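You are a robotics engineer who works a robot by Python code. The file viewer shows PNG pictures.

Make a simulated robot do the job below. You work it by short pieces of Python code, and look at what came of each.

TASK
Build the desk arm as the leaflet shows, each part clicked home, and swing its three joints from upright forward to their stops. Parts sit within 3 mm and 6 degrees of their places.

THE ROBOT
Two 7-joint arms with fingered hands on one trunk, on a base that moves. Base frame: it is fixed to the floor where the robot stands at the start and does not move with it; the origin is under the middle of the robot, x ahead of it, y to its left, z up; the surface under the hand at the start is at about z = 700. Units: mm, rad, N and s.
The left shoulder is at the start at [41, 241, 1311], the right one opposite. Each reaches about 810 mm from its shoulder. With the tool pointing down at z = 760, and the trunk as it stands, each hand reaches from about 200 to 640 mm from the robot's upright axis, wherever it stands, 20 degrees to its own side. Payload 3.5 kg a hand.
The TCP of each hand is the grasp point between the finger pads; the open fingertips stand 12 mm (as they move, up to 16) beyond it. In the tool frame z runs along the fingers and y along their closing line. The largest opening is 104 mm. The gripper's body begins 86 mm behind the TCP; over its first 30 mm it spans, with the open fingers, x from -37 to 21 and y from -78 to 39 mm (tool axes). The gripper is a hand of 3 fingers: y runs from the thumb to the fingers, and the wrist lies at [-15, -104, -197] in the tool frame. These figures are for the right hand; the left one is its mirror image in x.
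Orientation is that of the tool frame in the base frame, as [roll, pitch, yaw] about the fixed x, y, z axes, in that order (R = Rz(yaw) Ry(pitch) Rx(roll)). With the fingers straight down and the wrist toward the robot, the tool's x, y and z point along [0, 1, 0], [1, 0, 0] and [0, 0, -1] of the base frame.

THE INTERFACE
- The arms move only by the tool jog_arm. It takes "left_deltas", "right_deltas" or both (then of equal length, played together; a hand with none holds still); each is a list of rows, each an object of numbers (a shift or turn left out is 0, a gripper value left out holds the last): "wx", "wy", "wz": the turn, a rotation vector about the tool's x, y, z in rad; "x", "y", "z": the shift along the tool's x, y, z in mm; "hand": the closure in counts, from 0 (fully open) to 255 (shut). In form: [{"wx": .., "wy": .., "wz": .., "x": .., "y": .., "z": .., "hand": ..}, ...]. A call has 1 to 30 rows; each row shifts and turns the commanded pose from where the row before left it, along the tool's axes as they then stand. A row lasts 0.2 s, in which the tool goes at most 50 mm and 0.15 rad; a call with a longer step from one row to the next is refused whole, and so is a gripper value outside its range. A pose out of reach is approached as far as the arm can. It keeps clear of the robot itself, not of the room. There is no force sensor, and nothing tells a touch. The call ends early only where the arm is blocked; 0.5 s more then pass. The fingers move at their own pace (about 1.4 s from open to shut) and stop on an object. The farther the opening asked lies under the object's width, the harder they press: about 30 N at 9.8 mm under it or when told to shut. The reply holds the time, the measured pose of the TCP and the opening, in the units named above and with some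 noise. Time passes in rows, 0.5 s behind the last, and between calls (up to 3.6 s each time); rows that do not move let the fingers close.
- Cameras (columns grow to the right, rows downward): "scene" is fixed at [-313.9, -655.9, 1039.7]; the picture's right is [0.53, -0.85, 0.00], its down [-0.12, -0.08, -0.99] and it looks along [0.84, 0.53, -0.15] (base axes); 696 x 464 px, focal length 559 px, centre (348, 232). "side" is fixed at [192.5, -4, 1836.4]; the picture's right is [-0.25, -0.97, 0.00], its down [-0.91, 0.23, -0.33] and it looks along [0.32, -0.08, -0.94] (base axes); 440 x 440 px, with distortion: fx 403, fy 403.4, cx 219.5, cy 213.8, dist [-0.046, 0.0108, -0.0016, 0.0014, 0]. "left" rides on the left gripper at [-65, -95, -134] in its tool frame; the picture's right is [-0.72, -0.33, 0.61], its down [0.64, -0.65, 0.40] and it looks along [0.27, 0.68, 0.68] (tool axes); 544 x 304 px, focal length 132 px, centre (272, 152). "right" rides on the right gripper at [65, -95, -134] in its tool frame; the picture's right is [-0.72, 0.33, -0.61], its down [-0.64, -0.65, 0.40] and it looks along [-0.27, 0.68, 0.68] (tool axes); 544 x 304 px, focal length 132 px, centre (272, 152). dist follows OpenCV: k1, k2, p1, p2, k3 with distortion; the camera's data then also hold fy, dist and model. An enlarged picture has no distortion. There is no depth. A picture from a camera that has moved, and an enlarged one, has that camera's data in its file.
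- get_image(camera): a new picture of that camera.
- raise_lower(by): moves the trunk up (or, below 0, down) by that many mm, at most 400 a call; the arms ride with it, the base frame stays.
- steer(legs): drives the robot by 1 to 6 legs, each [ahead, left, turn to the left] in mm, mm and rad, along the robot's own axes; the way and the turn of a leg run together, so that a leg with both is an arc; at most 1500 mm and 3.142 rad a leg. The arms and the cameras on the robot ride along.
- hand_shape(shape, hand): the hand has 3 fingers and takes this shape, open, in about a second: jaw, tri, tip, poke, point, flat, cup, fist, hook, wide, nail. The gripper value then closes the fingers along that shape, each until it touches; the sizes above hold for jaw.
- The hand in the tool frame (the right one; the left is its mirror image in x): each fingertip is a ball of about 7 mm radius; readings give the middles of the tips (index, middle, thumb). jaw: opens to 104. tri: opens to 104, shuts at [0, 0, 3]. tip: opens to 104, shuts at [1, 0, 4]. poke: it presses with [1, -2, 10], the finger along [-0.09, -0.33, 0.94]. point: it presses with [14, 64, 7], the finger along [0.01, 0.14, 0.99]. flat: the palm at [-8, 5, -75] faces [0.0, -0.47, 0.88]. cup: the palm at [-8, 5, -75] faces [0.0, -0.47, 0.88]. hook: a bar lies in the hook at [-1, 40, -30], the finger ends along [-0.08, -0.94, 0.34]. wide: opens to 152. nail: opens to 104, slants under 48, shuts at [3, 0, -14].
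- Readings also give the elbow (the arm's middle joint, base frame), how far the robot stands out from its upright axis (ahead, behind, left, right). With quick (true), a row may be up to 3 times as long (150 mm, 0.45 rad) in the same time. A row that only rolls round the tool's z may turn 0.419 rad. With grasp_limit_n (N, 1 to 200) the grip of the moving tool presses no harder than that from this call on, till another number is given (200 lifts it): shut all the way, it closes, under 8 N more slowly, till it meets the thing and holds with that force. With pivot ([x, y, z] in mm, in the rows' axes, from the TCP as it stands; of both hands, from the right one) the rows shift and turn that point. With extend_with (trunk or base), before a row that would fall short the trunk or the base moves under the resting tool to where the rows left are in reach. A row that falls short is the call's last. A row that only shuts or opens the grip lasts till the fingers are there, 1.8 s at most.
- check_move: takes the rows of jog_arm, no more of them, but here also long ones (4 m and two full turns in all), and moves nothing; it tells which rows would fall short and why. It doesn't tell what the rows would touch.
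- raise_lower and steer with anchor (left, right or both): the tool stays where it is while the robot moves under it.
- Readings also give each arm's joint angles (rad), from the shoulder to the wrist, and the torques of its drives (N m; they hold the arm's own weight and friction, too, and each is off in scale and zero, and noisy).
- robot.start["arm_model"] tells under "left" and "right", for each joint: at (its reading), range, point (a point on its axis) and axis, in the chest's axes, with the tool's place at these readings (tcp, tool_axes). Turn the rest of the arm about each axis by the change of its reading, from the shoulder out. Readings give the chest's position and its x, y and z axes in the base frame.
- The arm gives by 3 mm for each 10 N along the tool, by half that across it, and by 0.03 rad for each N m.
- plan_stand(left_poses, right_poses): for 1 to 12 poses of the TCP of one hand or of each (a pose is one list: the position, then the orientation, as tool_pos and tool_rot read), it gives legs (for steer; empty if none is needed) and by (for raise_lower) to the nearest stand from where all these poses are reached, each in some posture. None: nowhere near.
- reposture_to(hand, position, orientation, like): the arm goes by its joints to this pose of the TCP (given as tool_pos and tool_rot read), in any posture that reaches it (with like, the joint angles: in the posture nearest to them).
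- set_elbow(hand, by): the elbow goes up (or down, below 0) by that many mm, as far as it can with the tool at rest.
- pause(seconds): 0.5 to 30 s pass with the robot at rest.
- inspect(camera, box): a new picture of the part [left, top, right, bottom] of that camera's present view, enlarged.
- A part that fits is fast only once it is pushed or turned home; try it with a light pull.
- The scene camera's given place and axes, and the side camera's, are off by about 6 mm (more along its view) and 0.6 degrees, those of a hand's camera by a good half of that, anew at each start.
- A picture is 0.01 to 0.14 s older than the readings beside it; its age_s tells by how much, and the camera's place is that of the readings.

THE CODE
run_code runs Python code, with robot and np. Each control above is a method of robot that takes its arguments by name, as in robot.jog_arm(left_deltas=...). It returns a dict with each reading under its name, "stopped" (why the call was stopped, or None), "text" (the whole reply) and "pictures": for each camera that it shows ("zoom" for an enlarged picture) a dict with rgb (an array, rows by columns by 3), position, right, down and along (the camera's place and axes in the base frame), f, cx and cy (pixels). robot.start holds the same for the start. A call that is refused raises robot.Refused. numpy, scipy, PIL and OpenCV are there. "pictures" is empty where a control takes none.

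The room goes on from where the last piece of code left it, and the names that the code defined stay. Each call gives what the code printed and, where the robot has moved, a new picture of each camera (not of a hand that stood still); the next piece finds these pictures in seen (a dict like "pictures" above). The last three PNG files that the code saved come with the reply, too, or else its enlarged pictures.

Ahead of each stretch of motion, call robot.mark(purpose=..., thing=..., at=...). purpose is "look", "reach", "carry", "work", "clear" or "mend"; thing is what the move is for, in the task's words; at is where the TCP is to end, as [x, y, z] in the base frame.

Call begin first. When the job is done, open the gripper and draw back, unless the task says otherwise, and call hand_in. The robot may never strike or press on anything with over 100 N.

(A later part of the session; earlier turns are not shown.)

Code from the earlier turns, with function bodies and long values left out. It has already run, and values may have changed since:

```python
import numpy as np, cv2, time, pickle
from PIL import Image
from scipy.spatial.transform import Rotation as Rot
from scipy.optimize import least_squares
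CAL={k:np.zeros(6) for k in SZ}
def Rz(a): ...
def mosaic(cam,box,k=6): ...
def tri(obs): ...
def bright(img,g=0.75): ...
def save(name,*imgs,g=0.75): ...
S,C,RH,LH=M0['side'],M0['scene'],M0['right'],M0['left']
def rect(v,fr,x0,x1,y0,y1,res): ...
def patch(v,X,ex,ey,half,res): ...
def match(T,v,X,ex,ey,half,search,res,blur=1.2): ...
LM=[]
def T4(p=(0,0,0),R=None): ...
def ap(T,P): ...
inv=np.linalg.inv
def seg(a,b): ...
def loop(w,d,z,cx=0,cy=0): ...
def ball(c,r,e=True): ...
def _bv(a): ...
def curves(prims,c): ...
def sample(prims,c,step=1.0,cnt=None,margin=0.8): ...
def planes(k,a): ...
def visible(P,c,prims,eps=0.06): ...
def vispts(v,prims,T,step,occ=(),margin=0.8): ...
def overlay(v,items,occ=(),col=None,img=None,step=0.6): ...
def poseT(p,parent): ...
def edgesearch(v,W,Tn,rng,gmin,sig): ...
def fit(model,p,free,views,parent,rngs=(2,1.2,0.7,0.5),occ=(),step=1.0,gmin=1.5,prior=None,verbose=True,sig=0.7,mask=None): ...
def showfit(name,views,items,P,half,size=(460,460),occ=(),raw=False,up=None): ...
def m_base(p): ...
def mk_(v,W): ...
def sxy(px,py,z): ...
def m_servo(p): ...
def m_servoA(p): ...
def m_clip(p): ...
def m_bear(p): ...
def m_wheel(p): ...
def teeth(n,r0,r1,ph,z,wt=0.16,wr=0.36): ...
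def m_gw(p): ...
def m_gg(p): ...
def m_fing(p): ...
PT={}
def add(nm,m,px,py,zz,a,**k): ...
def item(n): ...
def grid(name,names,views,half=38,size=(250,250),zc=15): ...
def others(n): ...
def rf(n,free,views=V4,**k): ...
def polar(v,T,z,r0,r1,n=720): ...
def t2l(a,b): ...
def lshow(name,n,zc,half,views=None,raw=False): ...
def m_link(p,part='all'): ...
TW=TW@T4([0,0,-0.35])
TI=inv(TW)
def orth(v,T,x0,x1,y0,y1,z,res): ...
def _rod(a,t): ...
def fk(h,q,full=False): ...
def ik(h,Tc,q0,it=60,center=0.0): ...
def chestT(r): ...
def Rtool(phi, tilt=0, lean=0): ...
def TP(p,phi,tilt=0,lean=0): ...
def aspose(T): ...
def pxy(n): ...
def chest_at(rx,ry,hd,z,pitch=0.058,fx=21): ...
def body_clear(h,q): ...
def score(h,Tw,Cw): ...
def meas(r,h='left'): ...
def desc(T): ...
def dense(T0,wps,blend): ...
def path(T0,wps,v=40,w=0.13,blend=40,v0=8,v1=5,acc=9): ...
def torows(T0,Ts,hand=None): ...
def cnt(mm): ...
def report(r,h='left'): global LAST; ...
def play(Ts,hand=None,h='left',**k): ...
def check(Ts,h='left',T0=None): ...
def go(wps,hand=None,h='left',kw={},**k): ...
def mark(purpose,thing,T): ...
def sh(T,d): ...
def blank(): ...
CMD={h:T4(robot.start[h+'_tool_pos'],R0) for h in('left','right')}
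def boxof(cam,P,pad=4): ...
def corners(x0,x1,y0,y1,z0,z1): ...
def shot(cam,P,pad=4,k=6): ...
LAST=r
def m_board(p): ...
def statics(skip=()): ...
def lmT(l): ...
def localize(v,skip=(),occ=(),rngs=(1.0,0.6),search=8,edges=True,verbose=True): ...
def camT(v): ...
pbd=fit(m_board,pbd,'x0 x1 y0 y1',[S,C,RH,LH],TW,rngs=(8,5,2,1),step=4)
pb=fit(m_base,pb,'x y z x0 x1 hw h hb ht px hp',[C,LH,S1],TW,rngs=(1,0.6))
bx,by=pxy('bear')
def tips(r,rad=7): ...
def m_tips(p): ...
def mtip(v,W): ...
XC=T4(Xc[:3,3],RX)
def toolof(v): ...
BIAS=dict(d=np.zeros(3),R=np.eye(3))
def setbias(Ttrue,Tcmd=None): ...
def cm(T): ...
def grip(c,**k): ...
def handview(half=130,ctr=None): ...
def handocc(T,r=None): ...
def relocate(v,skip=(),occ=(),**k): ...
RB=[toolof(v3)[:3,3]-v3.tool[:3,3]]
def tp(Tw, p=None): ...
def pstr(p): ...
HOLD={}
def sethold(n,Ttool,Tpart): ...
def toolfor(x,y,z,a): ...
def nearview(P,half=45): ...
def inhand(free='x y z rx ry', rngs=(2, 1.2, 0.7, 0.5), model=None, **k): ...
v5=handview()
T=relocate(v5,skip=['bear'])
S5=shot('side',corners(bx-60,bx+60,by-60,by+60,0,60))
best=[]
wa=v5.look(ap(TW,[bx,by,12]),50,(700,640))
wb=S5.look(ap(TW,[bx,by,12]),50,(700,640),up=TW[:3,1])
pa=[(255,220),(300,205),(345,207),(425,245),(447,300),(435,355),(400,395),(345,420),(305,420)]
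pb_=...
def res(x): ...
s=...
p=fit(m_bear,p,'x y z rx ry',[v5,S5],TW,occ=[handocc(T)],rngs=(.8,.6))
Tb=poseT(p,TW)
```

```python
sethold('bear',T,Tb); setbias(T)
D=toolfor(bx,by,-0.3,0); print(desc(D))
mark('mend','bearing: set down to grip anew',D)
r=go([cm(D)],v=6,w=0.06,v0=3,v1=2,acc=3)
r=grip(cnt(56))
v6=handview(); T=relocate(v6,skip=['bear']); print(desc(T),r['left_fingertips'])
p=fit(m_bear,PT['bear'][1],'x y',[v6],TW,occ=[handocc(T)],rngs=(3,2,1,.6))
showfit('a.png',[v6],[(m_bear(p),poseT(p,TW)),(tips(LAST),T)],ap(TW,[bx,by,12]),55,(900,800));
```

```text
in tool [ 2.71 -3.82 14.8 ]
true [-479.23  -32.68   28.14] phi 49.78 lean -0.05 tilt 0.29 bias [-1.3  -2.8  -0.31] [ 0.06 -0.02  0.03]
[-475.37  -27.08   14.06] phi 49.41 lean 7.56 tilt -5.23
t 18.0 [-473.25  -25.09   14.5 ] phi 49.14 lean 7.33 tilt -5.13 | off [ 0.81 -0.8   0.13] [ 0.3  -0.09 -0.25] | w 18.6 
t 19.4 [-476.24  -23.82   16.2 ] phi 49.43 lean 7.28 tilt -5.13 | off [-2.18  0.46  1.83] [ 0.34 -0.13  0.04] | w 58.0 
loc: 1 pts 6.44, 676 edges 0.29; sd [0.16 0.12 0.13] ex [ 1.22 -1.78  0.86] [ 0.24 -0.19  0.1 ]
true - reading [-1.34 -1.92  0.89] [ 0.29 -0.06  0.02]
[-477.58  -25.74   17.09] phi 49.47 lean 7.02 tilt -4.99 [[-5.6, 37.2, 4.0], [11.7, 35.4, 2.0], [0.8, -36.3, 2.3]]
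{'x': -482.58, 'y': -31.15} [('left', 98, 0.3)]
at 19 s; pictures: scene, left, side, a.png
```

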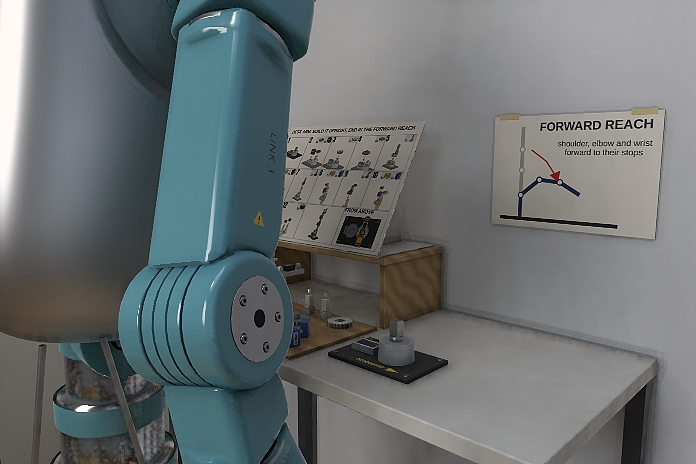

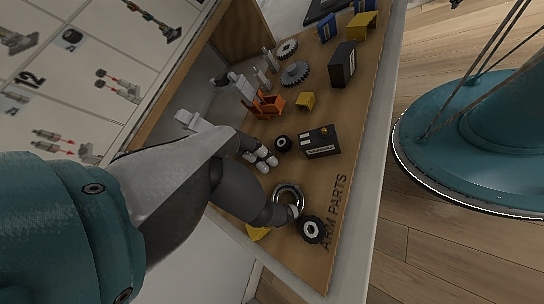

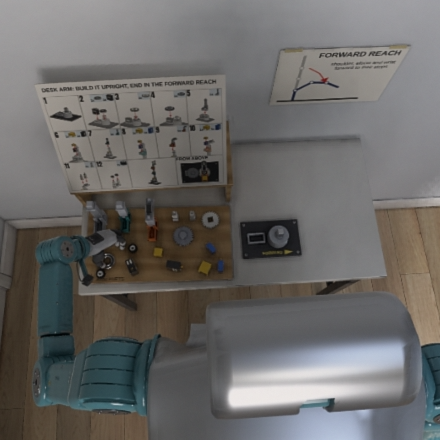

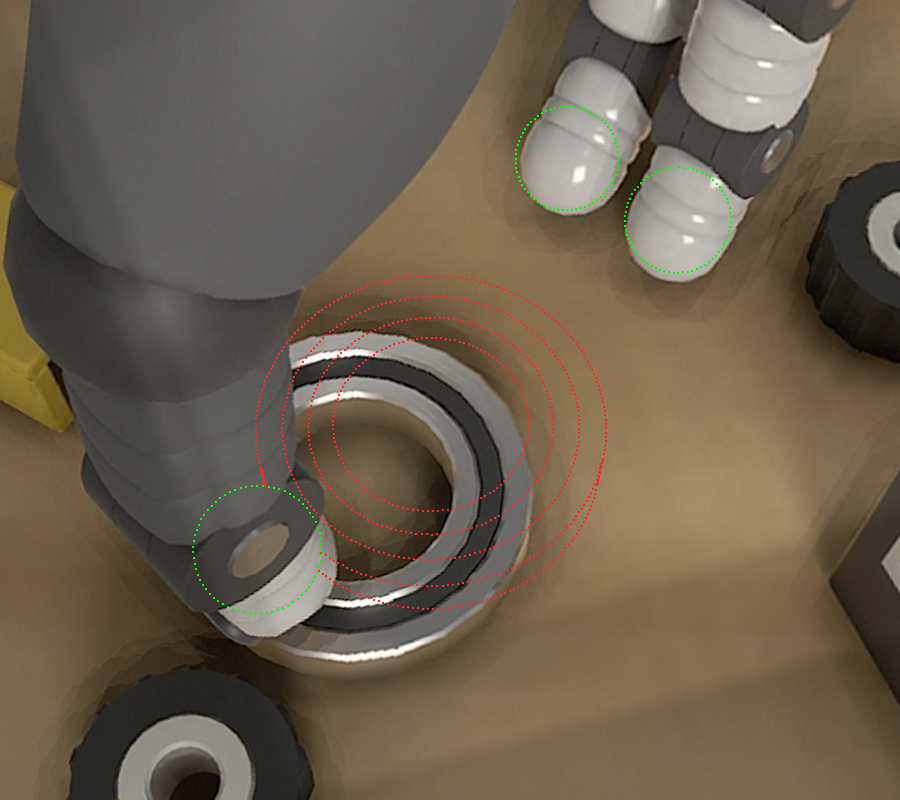

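```python
LM=[l for l in LM if l['pl']!='board']
S6=shot('side',corners(-575,-120,-130,125,0,140))
C6=shot('scene',corners(-380,-120,-130,125,0,100))
old={n:dict(PT[n][1]) for n in PT}
im=orth(S6,TW,-590,-110,-135,135,0,0.35); im0=orth(S,TW,-590,-110,-135,135,0,0.35)
save('a.png',im)
def shiftof(n,z,half=14):
    X=ap(item(n)[1],[0,0,z]); ex,ey=TW[:3,0],TW[:3,1]; m=match(patch(S,X,ex,ey,half,0.4),S6,X,ex,ey,half,22,0.4)
    if m: print(n,m[2],round(m[1],2))
    return m
for n,z,hf in(('gw',10,28),('gg',8,30),('b2',30,20),('cB',21,20),('sB',40,20),('c1',17,16),('wh1',12,14),('wh2',12,14),('sA',38,22),('f1',40,14),('L3',82,14)): shiftof(n,z,hf)
```

```text
gw [6.34 4.77] 0.97
gg [5.12 6.65] 0.92
b2 [3.26 4.92] 0.91
cB [3.07 5.09] 0.99
sB [2.78 7.1 ] 0.99
c1 [4.   8.33] 0.99
wh1 [ 4.52 10.1 ] 0.98
wh2 [ 2.86 12.22] 0.97
sA [ 3.27 10.27] 0.99
f1 [6.45 7.2 ] 0.99
L3 [5.88 8.85] 0.99
at 19 s; pictures: a.png
```

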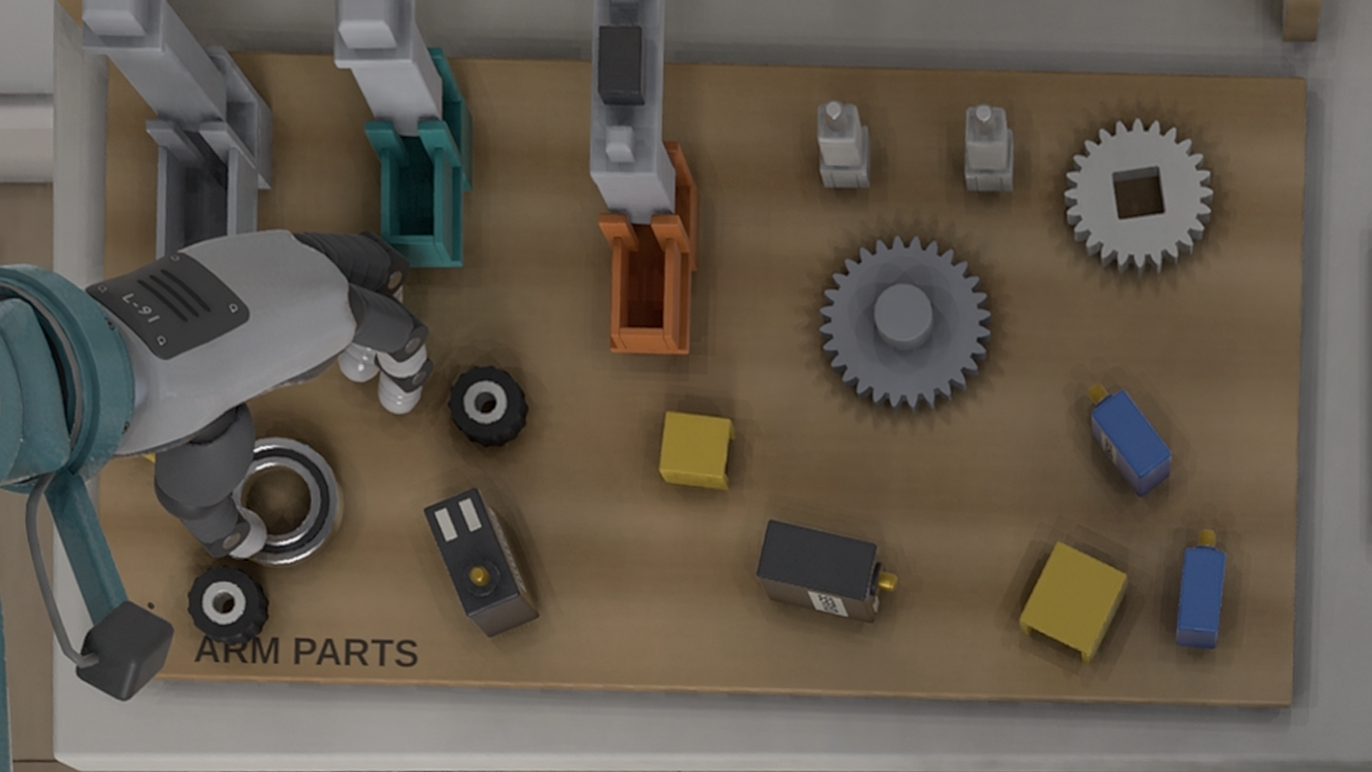

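```python
A=[];Bm=[]
for n,z,hf in(('gw',10,28),('gg',8,30),('cB',21,20),('sB',40,20),('c1',17,16),('wh1',12,14),('wh2',12,14),('sA',38,22),('f1',40,14),('L3',82,14)):
    X=ap(item(n)[1],[0,0,z]); m=match(patch(S,X,TW[:3,0],TW[:3,1],hf,0.4),S6,X,TW[:3,0],TW[:3,1],hf,22,0.4); A.append(pxy(n)); Bm.append(np.array(pxy(n))+m[2])
A=np.array(A);Bm=np.array(Bm)
s=least_squares(lambda x:(A@Rz(x[2])[:2,:2].T+x[:2]-Bm).ravel(),[0,0,0]); print(s.x,np.degrees(s.x[2]),abs(s.fun).max())
def moveboard(x):
    for p in [PT[n][1] for n in PT if not PT[n][1].get('placed')]+[pbd]:
        q=Rz(x[2])[:2,:2]@[p['x'],p['y']]+x[:2]; p.update(x=q[0],y=q[1],a=p.get('a',0)+np.degrees(x[2]))
moveboard(s.x)
PT['bear'][1].update(x=-491.5,y=-39.5)
PT['bear'][1]=fit(m_bear,PT['bear'][1],'x y',[S6],TW,occ=[handocc(T)],rngs=(3,2,1,.6)); bx,by=pxy('bear')
BIAS['d']=TW[:3,:3]@np.array([-1.0,-2.0,-0.3]); BIAS['R']=np.eye(3)
c=CMD['left']; H=TP([bx,by,34],50)
mark('mend','bearing: take it with the nail pinch',H)
r=go([sh(c,[-1,0,13]),cm(H)],v=12,v0=5,v1=4,acc=4,blend=8)
r=robot.hand_shape(shape='nail',hand='left'); report(r); print(r['left_fingertips'])
r=grip(cnt(50),grasp_limit_n=5); print(r['left_fingertips'])
def handview(box=(60,0,470,304)):
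    T=meas(LAST); v=mosaic('left',list(box)); v.tool=T
    Tc=T@XC; Tc[:3,3]+=RB[0]
    v.ex=np.r_[v.R0.T@(Tc[:3,3]-v.pos0),Rot.from_matrix(v.R0.T@Tc[:3,:3]).as_rotvec()]-CAL['left']
    return v
v7=handview(); T=relocate(v7,skip=['bear']); print(desc(T))
S7=shot('side',corners(-575,-400,-130,125,0,140))
PT['bear'][1]=fit(m_bear,PT['bear'][1],'x y',[v7,S7],TW,occ=[handocc(T)],rngs=(3,2,1,.6)); bx,by=pxy('bear')
showfit('a.png',[v7,S7],[item('bear'),(tips(LAST),T),item('wh2'),item('c2')],ap(TW,[bx,by,25]),60,(760,760));
```

```text
[ 4.79  0.02 -0.02] -1.3679792452406494 0.26199921702368556
{'x': -491.39, 'y': -41.91} [('side', 282, 0.14)]
t 20.7 [-490.07  -39.47   33.1 ] phi 49.80 lean 0.21 tilt -0.17 | off [ 0.32  0.44 -1.2 ] [-0.27  0.   -0.2 ] | w 57.4 
t 21.6 [-490.52  -39.25   33.2 ] phi 49.80 lean 0.26 tilt -0.17 | off [-0.13  0.66 -1.1 ] [-0.31  0.04 -0.2 ] | w 94.3 
[[-0.2, 55.8, 3.1], [8.9, -3.8, -42.0], [-0.2, -58.7, 2.2]]
t 23.0 [-490.52  -39.25   33.2 ] phi 49.80 lean 0.26 tilt -0.17 | off [-0.13  0.66 -1.1 ] [-0.31  0.04 -0.2 ] | w 55.4 
[[0.6, 31.7, -6.7], [9.0, -3.4, -48.7], [0.3, -31.3, -12.2]]
loc: 27 pts 0.15, 2485 edges 0.23; sd [0.05 0.05 0.05] ex [ 2.02 -2.28  1.37] [ 0.03 -0.07  0.03]
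true - reading [-1.26 -1.84  0.39] [-0.02  0.04  0.04]
[-491.78  -41.09   33.59] phi 49.83 lean 0.30 tilt -0.15
{'x': -491.72, 'y': -41.91} [('left', 428, 0.1), ('side', 413, 0.12)]
at 23 s; pictures: scene, left, side, a.png
```

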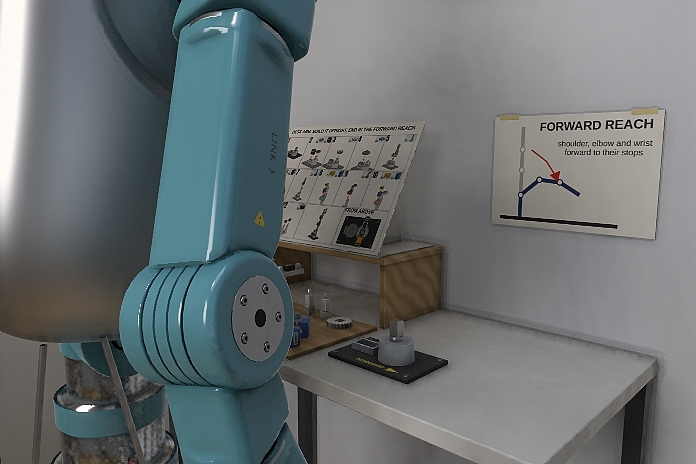

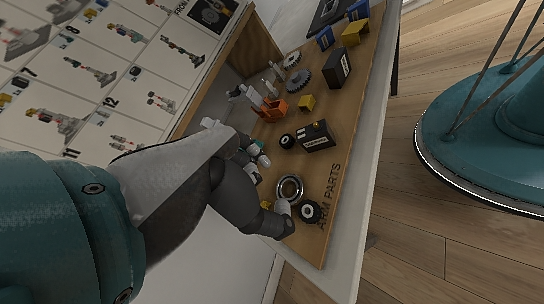

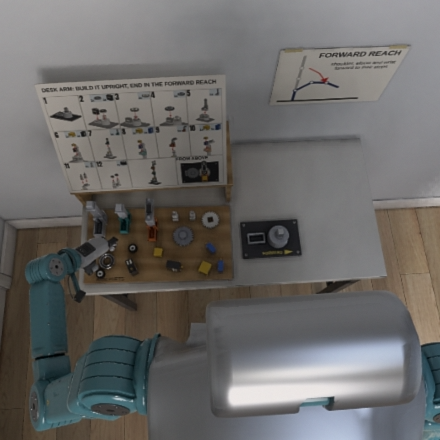

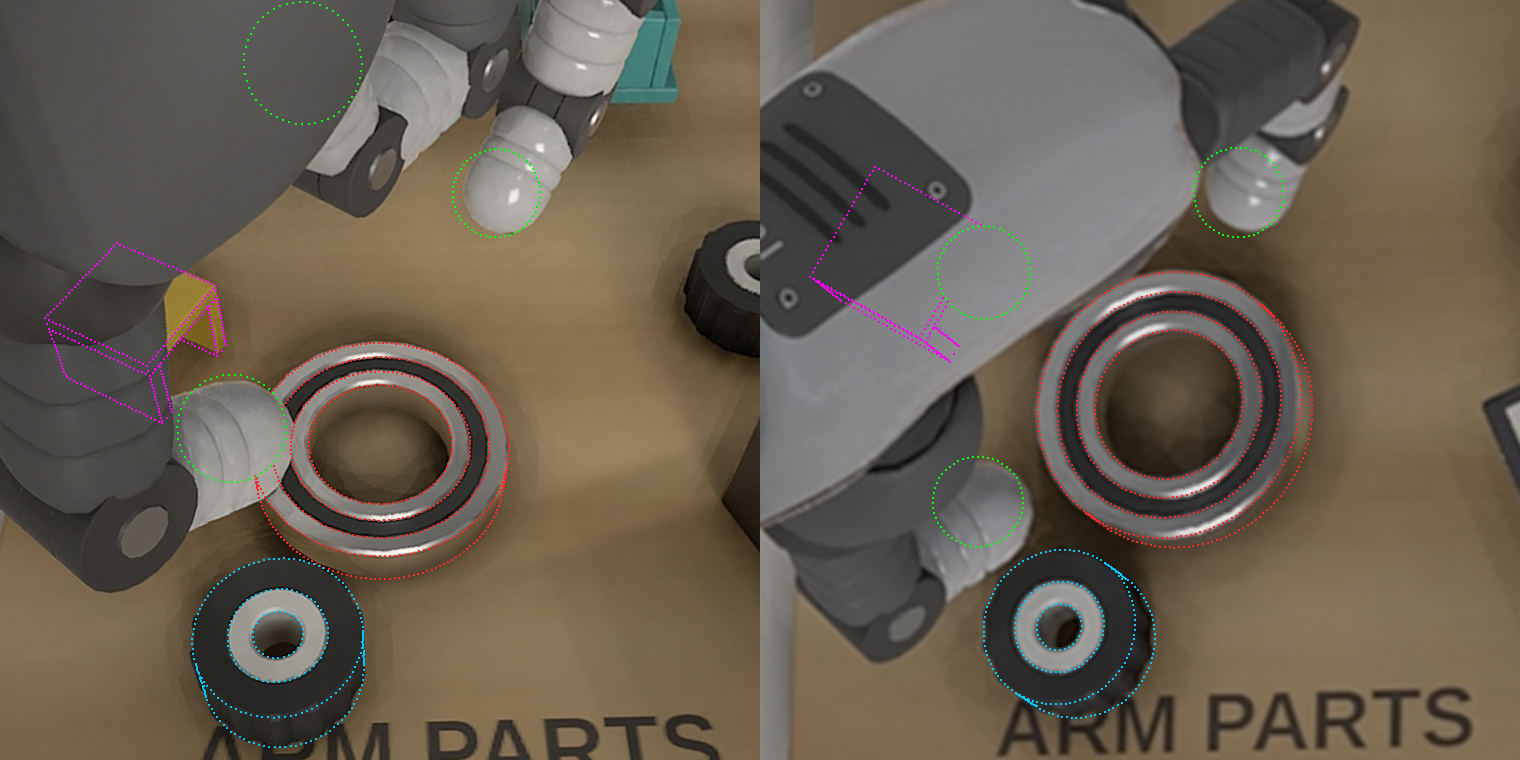

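```python
setbias(T)
H=TP([bx,by,19],20)
r=go([cm(H)],hand={0:cnt(45)},v=14,w=0.13,v0=6,v1=4,acc=5); print(r['left_fingertips'])
def handocc(T,r=None):
    r=r or LAST; ft=np.array(r['left_fingertips']); L=[]; nail=r['left_shape']=='nail'
    for i,c in enumerate(ft):
        if i<2: pts=[(c,7.5),(c+[0,7,-12],9),(c+[0,12,-25],10),(c+[0,14,-40],11)]
        else: pts=[(c,10),(c+[0,-8,-6],11),(c+[0,-10,-20],13),(c*[1,.7,1]+[0,-14,-35],16),(c*[1,.5,1]+[0,-16,-52],21)]
        if nail and i==2: pts=[(c,9.5),(c+[0,-10,0],10),(c+[0,-22,0],12),(c+[0,-22,-18],14),(c+[0,-14,-36],20)]
        if i==1 and c[2]<-30: pts=[(c,8),(c+[0,12,14],11),(c+[0,28,8],11)]
        L+=[ball(a,b,False) for a,b in pts]
    L+=[ball([0,-25,-75],30,False),ball([5,10,-90],30,False)]
    return (L,T)
v8=handview((100,0,470,304)); T=relocate(v8,skip=['bear']); print(desc(T))
S8=shot('side',corners(-575,-400,-100,25,0,100))
showfit('a.png',[v8,S8],[item('bear'),(tips(LAST),T)],ap(TW,[bx,by,22]),62,(760,760));
```

```text
true [-491.78  -41.09   33.59] phi 49.83 lean 0.30 tilt -0.15 bias [-1.38 -1.18 -0.71] [-0.33  0.08 -0.16]
t 24.9 [-490.68  -39.99   19.7 ] phi 19.94 lean -0.38 tilt 0.46 | off [-0.35  0.74 -0.01] [ 0.23 -0.12 -0.22] | w 44.5 
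[[-1.5, 28.6, -13.7], [9.1, -2.4, -46.9], [-1.0, -30.1, -15.3]]
loc: 27 pts 0.14, 2400 edges 0.25; sd [0.06 0.06 0.06] ex [ 1.41 -3.41  3.07] [0.13 0.04 0.19]
true - reading [-0.41 -1.92  0.09] [-0.08  0.05  0.  ]
[-491.09  -41.91   19.79] phi 19.95 lean -0.31 tilt 0.40
at 25 s; pictures: scene, left, side, a.png
```

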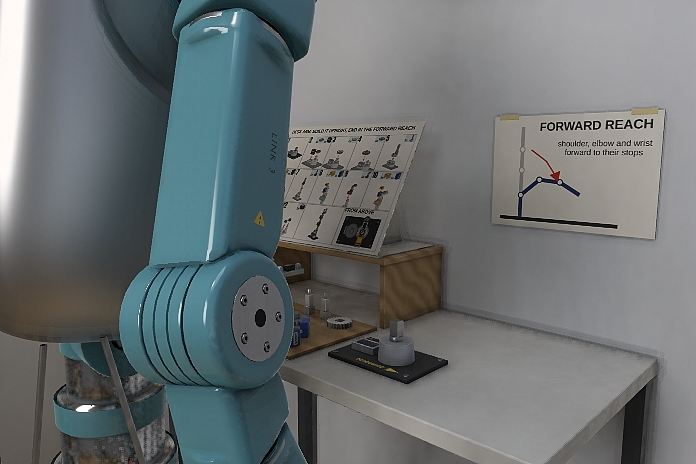

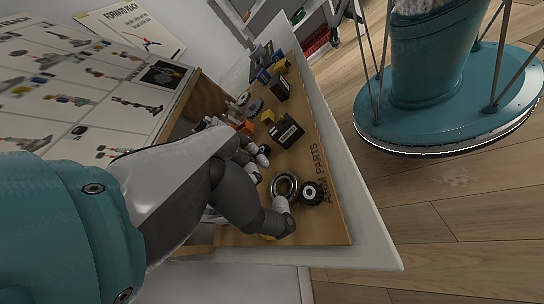

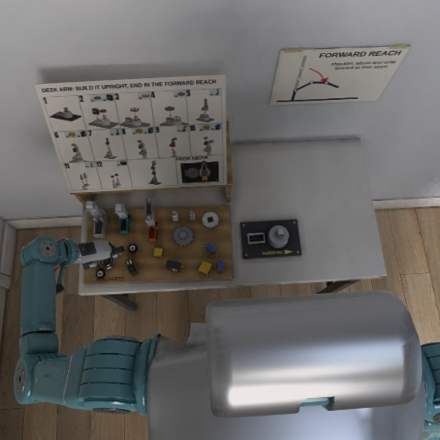

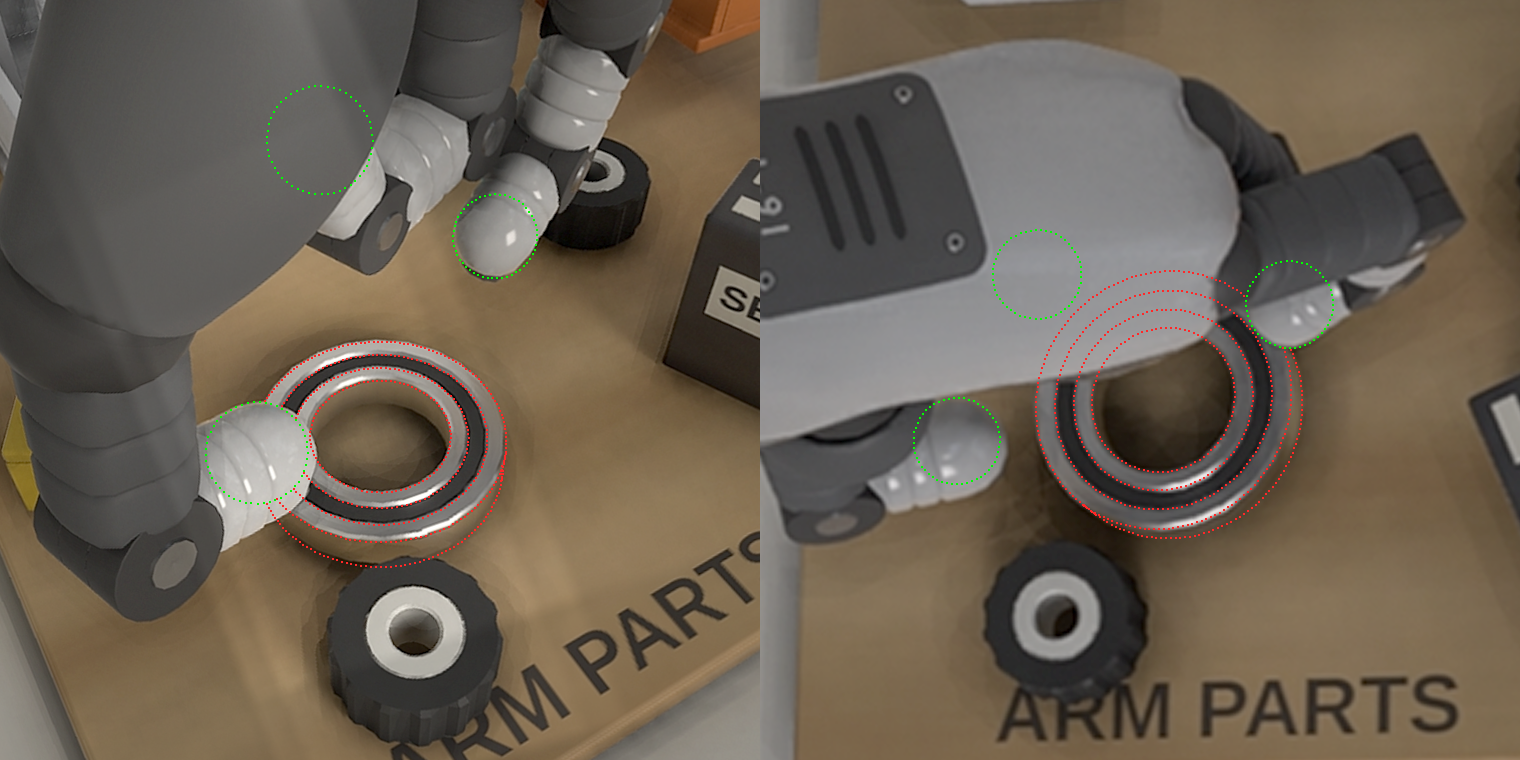

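```python
P_=ap(TW,[bx,by,22]); wa=v8.look(P_,62,(760,760)); wb=S8.look(P_,62,(760,760),up=TW[:3,1])
for a,b in(((174,565),(78,523)),((496,236),(530,305)),((262,452),(200,443))):
    X,e=tri([(wa,a),(wb,b)]); print(ap(inv(T),X),e)
for nm,uv,x in(('knuckle low',(150,618),-9),('knuckle corner',(115,605),-9),('idx dip',(580,178),-9),('idx pip',(650,38),-9)):
    print(nm,ap(inv(T),wa.onplane(np.array(uv,float),ap(T,[x,0,0]),T[:3,0])))
fr=(ap(T,[-2,0,0]),T[:3,1],-T[:3,2],T[:3,0]); im=bright(rect(v8,fr,-75,75,-15,70,0.125),0.6)
im[::80,::4]=(255,0,0); im[::4,40::80]=(255,0,0); Image.fromarray(im).save('a.png')
```

```text
[ -7.99 -51.71 -21.49] [0. 0.]
[ -1.83  28.72 -13.73] [0.01 0.01]
[ -1.71 -29.61 -15.3 ] [0.04 0.04]
knuckle low [ -9.   -57.5  -17.95]
knuckle corner [ -9.   -60.96 -26.42]
idx dip [ -9.    41.94 -21.19]
idx pip [ -9.    58.7  -39.06]
at 25 s; pictures: a.png
```

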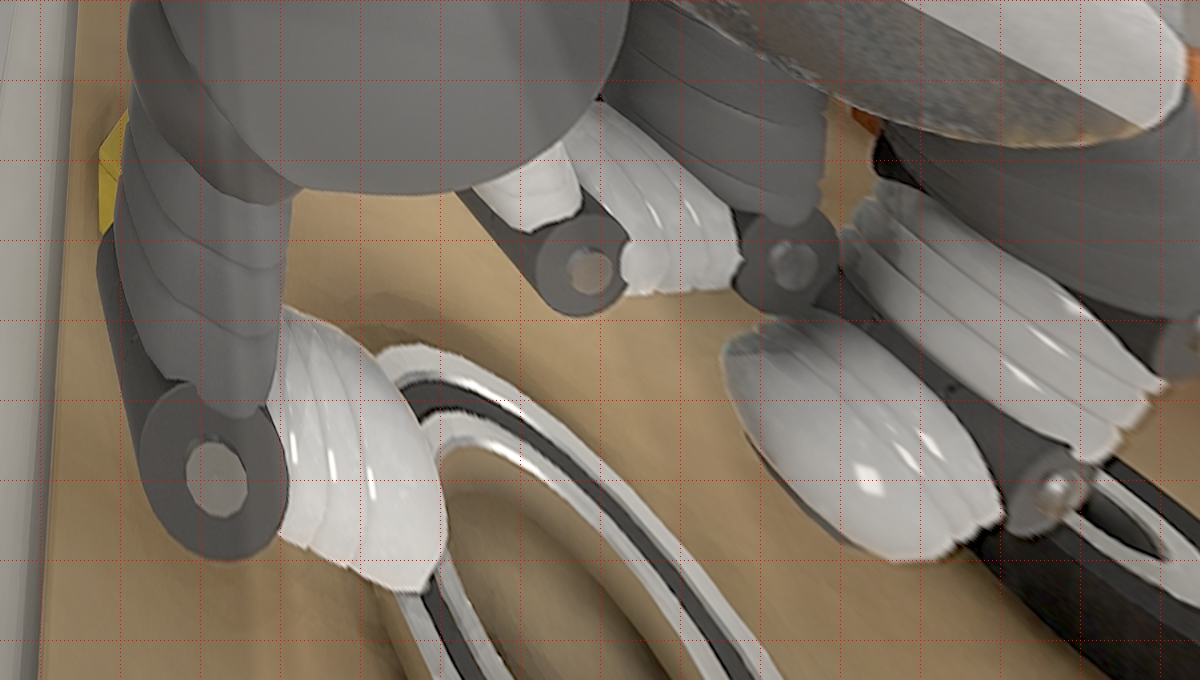

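```python
setbias(T)
G=TP([bx,by,-5.8],20)@T4([1.4,0.3,0])
mark('mend','bearing: take it with the nail pinch',G)
r=go([cm(sh(G,[0,0,14])),cm(G)],hand={0:cnt(48.5)},v=6,v0=3,v1=2,acc=2,blend=5); print(r['left_fingertips'])
v9=handview((150,0,420,304)); T=relocate(v9,skip=['bear']); print(desc(T))
p=fit(m_bear,PT['bear'][1],'x y',[v9],TW,occ=[handocc(T)],rngs=(2,1,.6))
print('tips',ap(inv(poseT(p,TW))@T,r['left_fingertips']))
showfit('a.png',[v9],[(m_bear(p),poseT(p,TW)),(tips(LAST),T)],ap(TW,[bx,by,8]),48,(900,760));
```

```text
true [-491.09  -41.91   19.79] phi 19.95 lean -0.31 tilt 0.40 bias [-0.76 -1.18  0.07] [ 0.16 -0.08 -0.22]
t 26.5 [-489.5   -37.63   -5.9 ] phi 20.06 lean 0.21 tilt 0.23 | off [ 1.65  1.68 -0.03] [ 0.3   0.2  -0.16] | w 48.6 
[[-1.2, 30.7, -14.2], [9.1, -2.4, -46.9], [-0.7, -32.7, -13.6]]
loc: 5 pts 0.23, 2382 edges 0.22; sd [0.07 0.06 0.06] ex [ 0.85 -4.54  2.33] [0.01 0.   0.07]
true - reading [-2.1  -2.83  0.8 ] [ 0.08 -0.03 -0.04]
[-491.61  -40.47   -5.1 ] phi 20.02 lean 0.15 tilt 0.30
{'x': -491.73, 'y': -41.84} [('left', 271, 0.08)]
tips [[ 29.17  11.4    9.01]
 [ -5.26   8.8   41.85]
 [-30.04 -11.25   8.58]]
at 26 s; pictures: scene, left, side, a.png
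```

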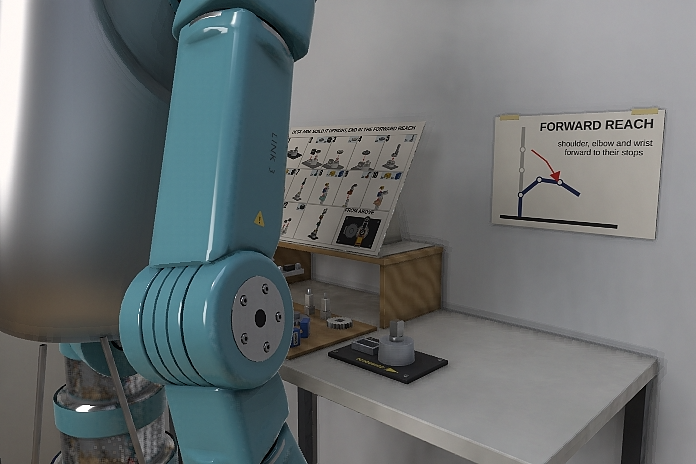

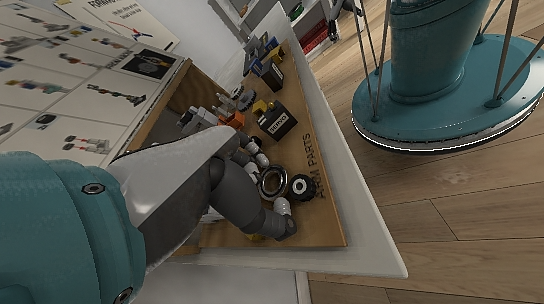

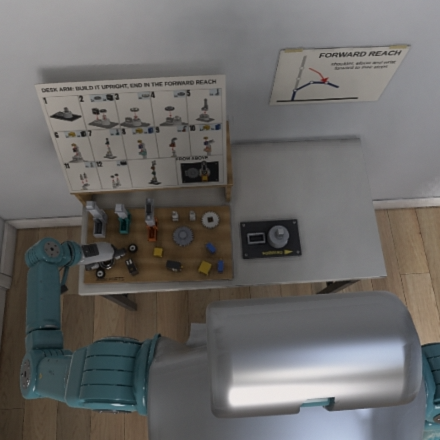

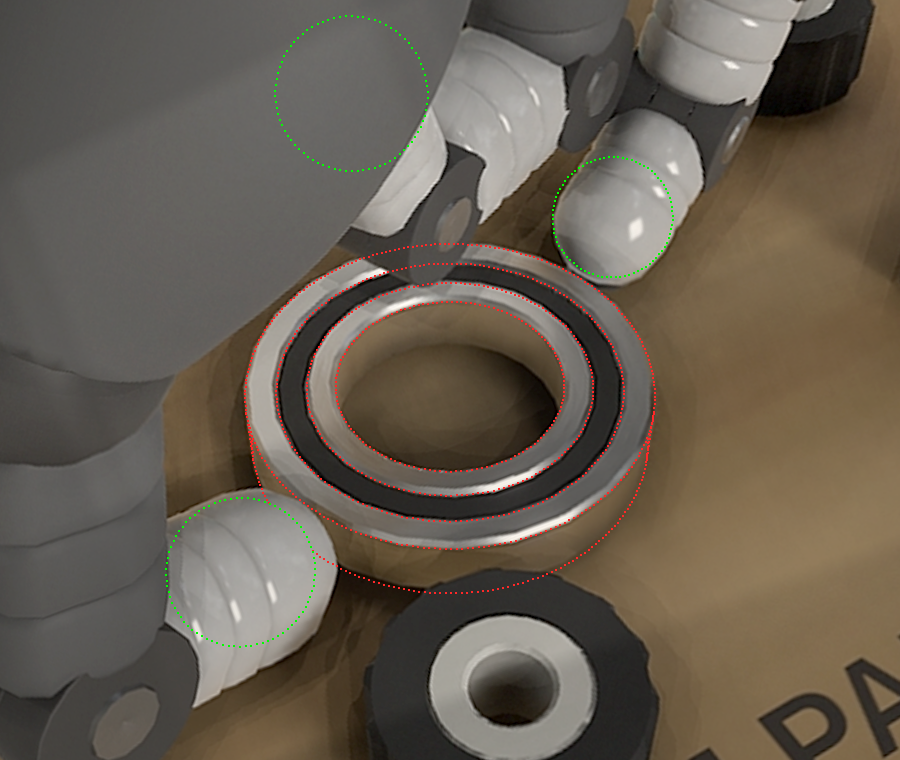

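```python
r=play([sh(CMD['left'],[0,0,-1.4])]); print(r['left_fingertips'])
r=grip(255,grasp_limit_n=5); print(r['left_fingertips'])
r=play([sh(CMD['left'],[0,0,3]),sh(CMD['left'],[0,0,8])]); print(r['left_fingertips'])
v9=handview((150,0,420,304)); T=relocate(v9,skip=['bear']); print(desc(T))
S9=shot('side',corners(bx-40,bx+40,by-40,by+40,0,30))
for z0 in(0,3,6):
    p=fit(m_bear,dict(PT['bear'][1],z=z0),'x y z rx ry',[v9,S9],TW,occ=[handocc(T)],rngs=(2,1.3,1,.6))
print('tips',ap(inv(poseT(p,TW))@T,r['left_fingertips']))
showfit('a.png',[v9,S9],[(m_bear(p),poseT(p,TW)),(tips(LAST),T)],ap(TW,[bx,by,12]),48,(760,660));
```

```text
t 27.0 [-489.7   -37.67   -6.1 ] phi 19.95 lean 0.09 tilt -0.11 | off [1.45 1.64 1.17] [ 0.02 -0.03 -0.27] | w 48.6 
[[-1.2, 30.7, -14.2], [9.1, -2.4, -46.9], [-0.7, -32.7, -13.6]]
t 27.7 [-489.93  -37.51   -7.8 ] phi 20.00 lean -0.38 tilt -0.11 | off [ 1.22  1.8  -0.53] [ 0.18 -0.47 -0.21] | w 42.3 
[[-0.6, 28.1, -14.7], [9.1, -2.4, -46.9], [-0.7, -27.9, -14.8]]
t 28.6 [-491.24  -39.18   -1.  ] phi 20.06 lean 0.03 tilt -0.23 | off [-0.09  0.13 -1.73] [-0.07 -0.12 -0.16] | w 40.3 
[[-2.0, 26.9, -13.9], [8.8, -3.1, -54.8], [-1.2, -27.3, -14.8]]
loc: 6 pts 0.16, 2381 edges 0.21; sd [0.08 0.06 0.06] ex [ 1.05 -4.41  3.12] [-0.07 -0.04  0.13]
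true - reading [-0.92 -2.42  0.32] [ 0.05 -0.01 -0.01]
[-492.16  -41.6    -0.68] phi 20.05 lean 0.01 tilt -0.19
{'x': -492.15, 'y': -41.79, 'z': 1.87, 'rx': 5.26, 'ry': 1.43} [('left', 172, 0.2), ('side', 272, 0.15)]
{'x': -491.93, 'y': -43.12, 'z': 4.61, 'rx': 0.06, 'ry': 5.0} [('left', 217, 0.15), ('side', 266, 0.18)]
{'x': -491.19, 'y': -43.15, 'z': 5.57, 'rx': 1.64, 'ry': 1.82} [('left', 255, 0.1), ('side', 271, 0.17)]
tips [[ 24.49   9.75   8.18]
 [ -8.73  10.11  48.  ]
 [-26.27  -9.28   7.97]]
at 29 s; pictures: scene, left, side, a.png
```

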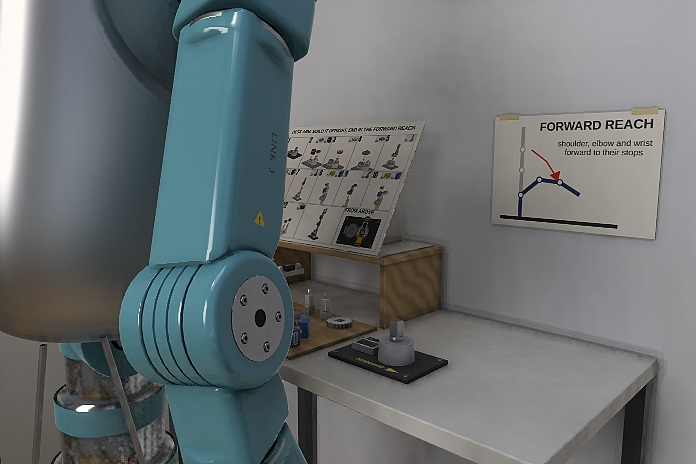

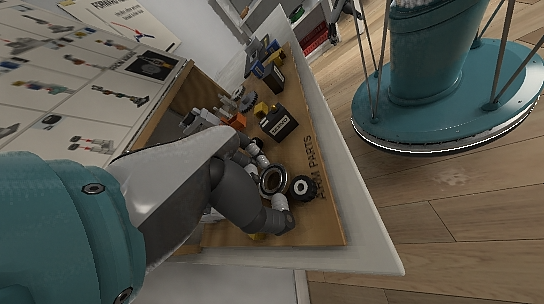

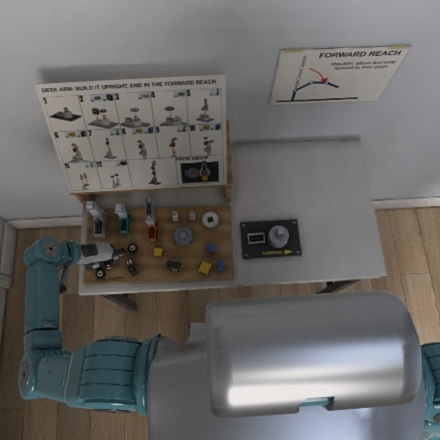

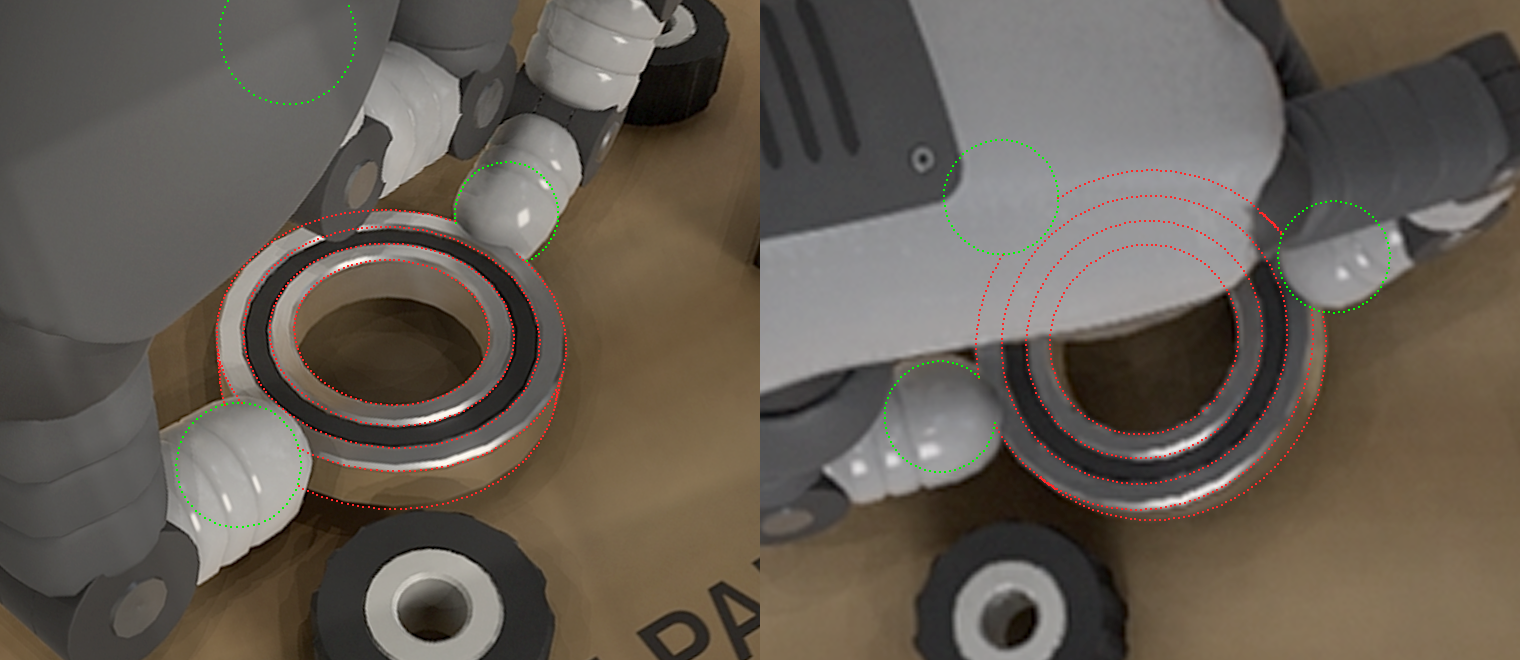

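```python
sethold('bear',T,poseT(p,TW)); setbias(T)
v,p_,d=inhand()
if max(abs(d['x']),abs(d['y']),abs(d['z']))<1:
    HOLD['T']=inv(T)@poseT(dict(p,a=0),TW)
    H=toolfor(0,0,70,5); print(desc(H))
    mark('carry','bearing onto the shaft',toolfor(0,0,36,5))
    c=ap(TI,CMD['left'][:3,3])
    r=go([sh(CMD['left'],[0,-4,85]),cm(sh(H,[-90,-35,28])),cm(sh(H,[0,0,12])),cm(H)],blend=[45,60,12],v=40,v0=7,v1=3,acc=7); print(r['left_fingertips'])
    v10=handview(); T=relocate(v10,skip=['bear'],occ=[(m_bear(PT['bear'][1]),toolof(v10)@HOLD['T'])])
    C10=shot('scene',corners(-40,40,-40,40,20,130))
    occ=[handocc(T),(m_base(pb),poseT(pb,TW))]
    p=fit(m_bear,tp(T@HOLD['T'],PT['bear'][1]),'x y z rx ry',[v10,C10],TW,occ=occ)
    showfit('a.png',[v10,C10],[(m_bear(p),poseT(p,TW)),(m_base(pb),poseT(pb,TW)),(tips(r),T)],ap(TW,[0,0,72]),52,(760,700));
```

```text
in tool [-1.82  0.38 -6.25]
true [-492.16  -41.6    -0.68] phi 20.05 lean 0.01 tilt -0.19 bias [-1.01 -2.29 -1.41] [-0.02 -0.13 -0.17]
slip {'x': np.float64(1.96), 'y': np.float64(1.88), 'z': np.float64(-3.16), 'rx': np.float64(-0.27), 'ry': np.float64(-2.18)}
at 29 s; pictures: 549_zoom.png, 550_zoom.png
```

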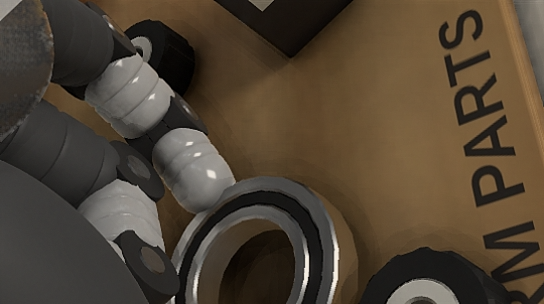

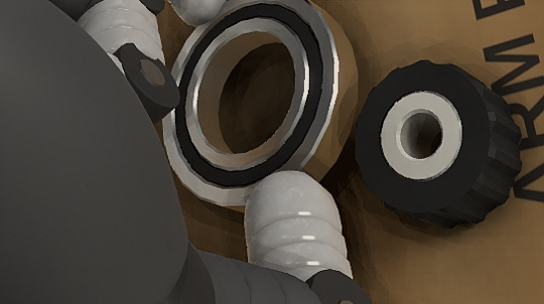

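```python
HOLD['T']=inv(T)@poseT(dict(p,a=0),TW)
H=toolfor(0,0,70,5); print(desc(H))
mark('carry','bearing onto the shaft',toolfor(0,0,36,5))
r=go([sh(CMD['left'],[0,-4,85]),cm(sh(H,[-90,-35,28])),cm(sh(H,[0,0,12])),cm(H)],blend=[45,60,12],v=40,v0=7,v1=3,acc=7); print(r['left_fingertips'])
v10=handview(); T=relocate(v10,skip=['bear'],occ=[(m_bear(PT['bear'][1]),toolof(v10)@HOLD['T'])])
C10=shot('scene',corners(-40,40,-40,40,20,130))
occ=[handocc(T),(m_base(pb),poseT(pb,TW))]
p=fit(m_bear,tp(T@HOLD['T'],PT['bear'][1]),'x y z rx ry',[v10,C10],TW,occ=occ)
showfit('a.png',[v10,C10],[(m_bear(p),poseT(p,TW)),(m_base(pb),poseT(pb,TW)),(tips(r),T)],ap(TW,[0,0,72]),52,(760,700));
```

```text
[-0.89  1.3  63.68] phi 25.07 lean -1.14 tilt -2.35
t 33.1 [-0.52  2.43 63.9 ] phi 25.19 lean -0.84 tilt -2.18 | off [-0.64 -1.16 -1.19] [ 0.01  0.22 -0.04] | w 38.8 
[[-0.1, 25.9, -14.7], [8.6, -2.0, -56.3], [-1.9, -28.3, -15.3]]
loc: 4 pts 0.47, 527 edges 0.25; sd [0.38 0.25 0.18] ex [ 0.88 -4.29  2.13] [ 0.24 -0.32  0.02]
true - reading [-2.05 -1.23  1.99] [ 0.23 -0.29  0.  ]
{'x': -1.27, 'y': -0.17, 'z': 71.12, 'rx': -0.89, 'ry': -3.04} [('left', 254, 0.17), ('scene', 455, 0.17)]
at 33 s; pictures: scene, left, side, a.png
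```

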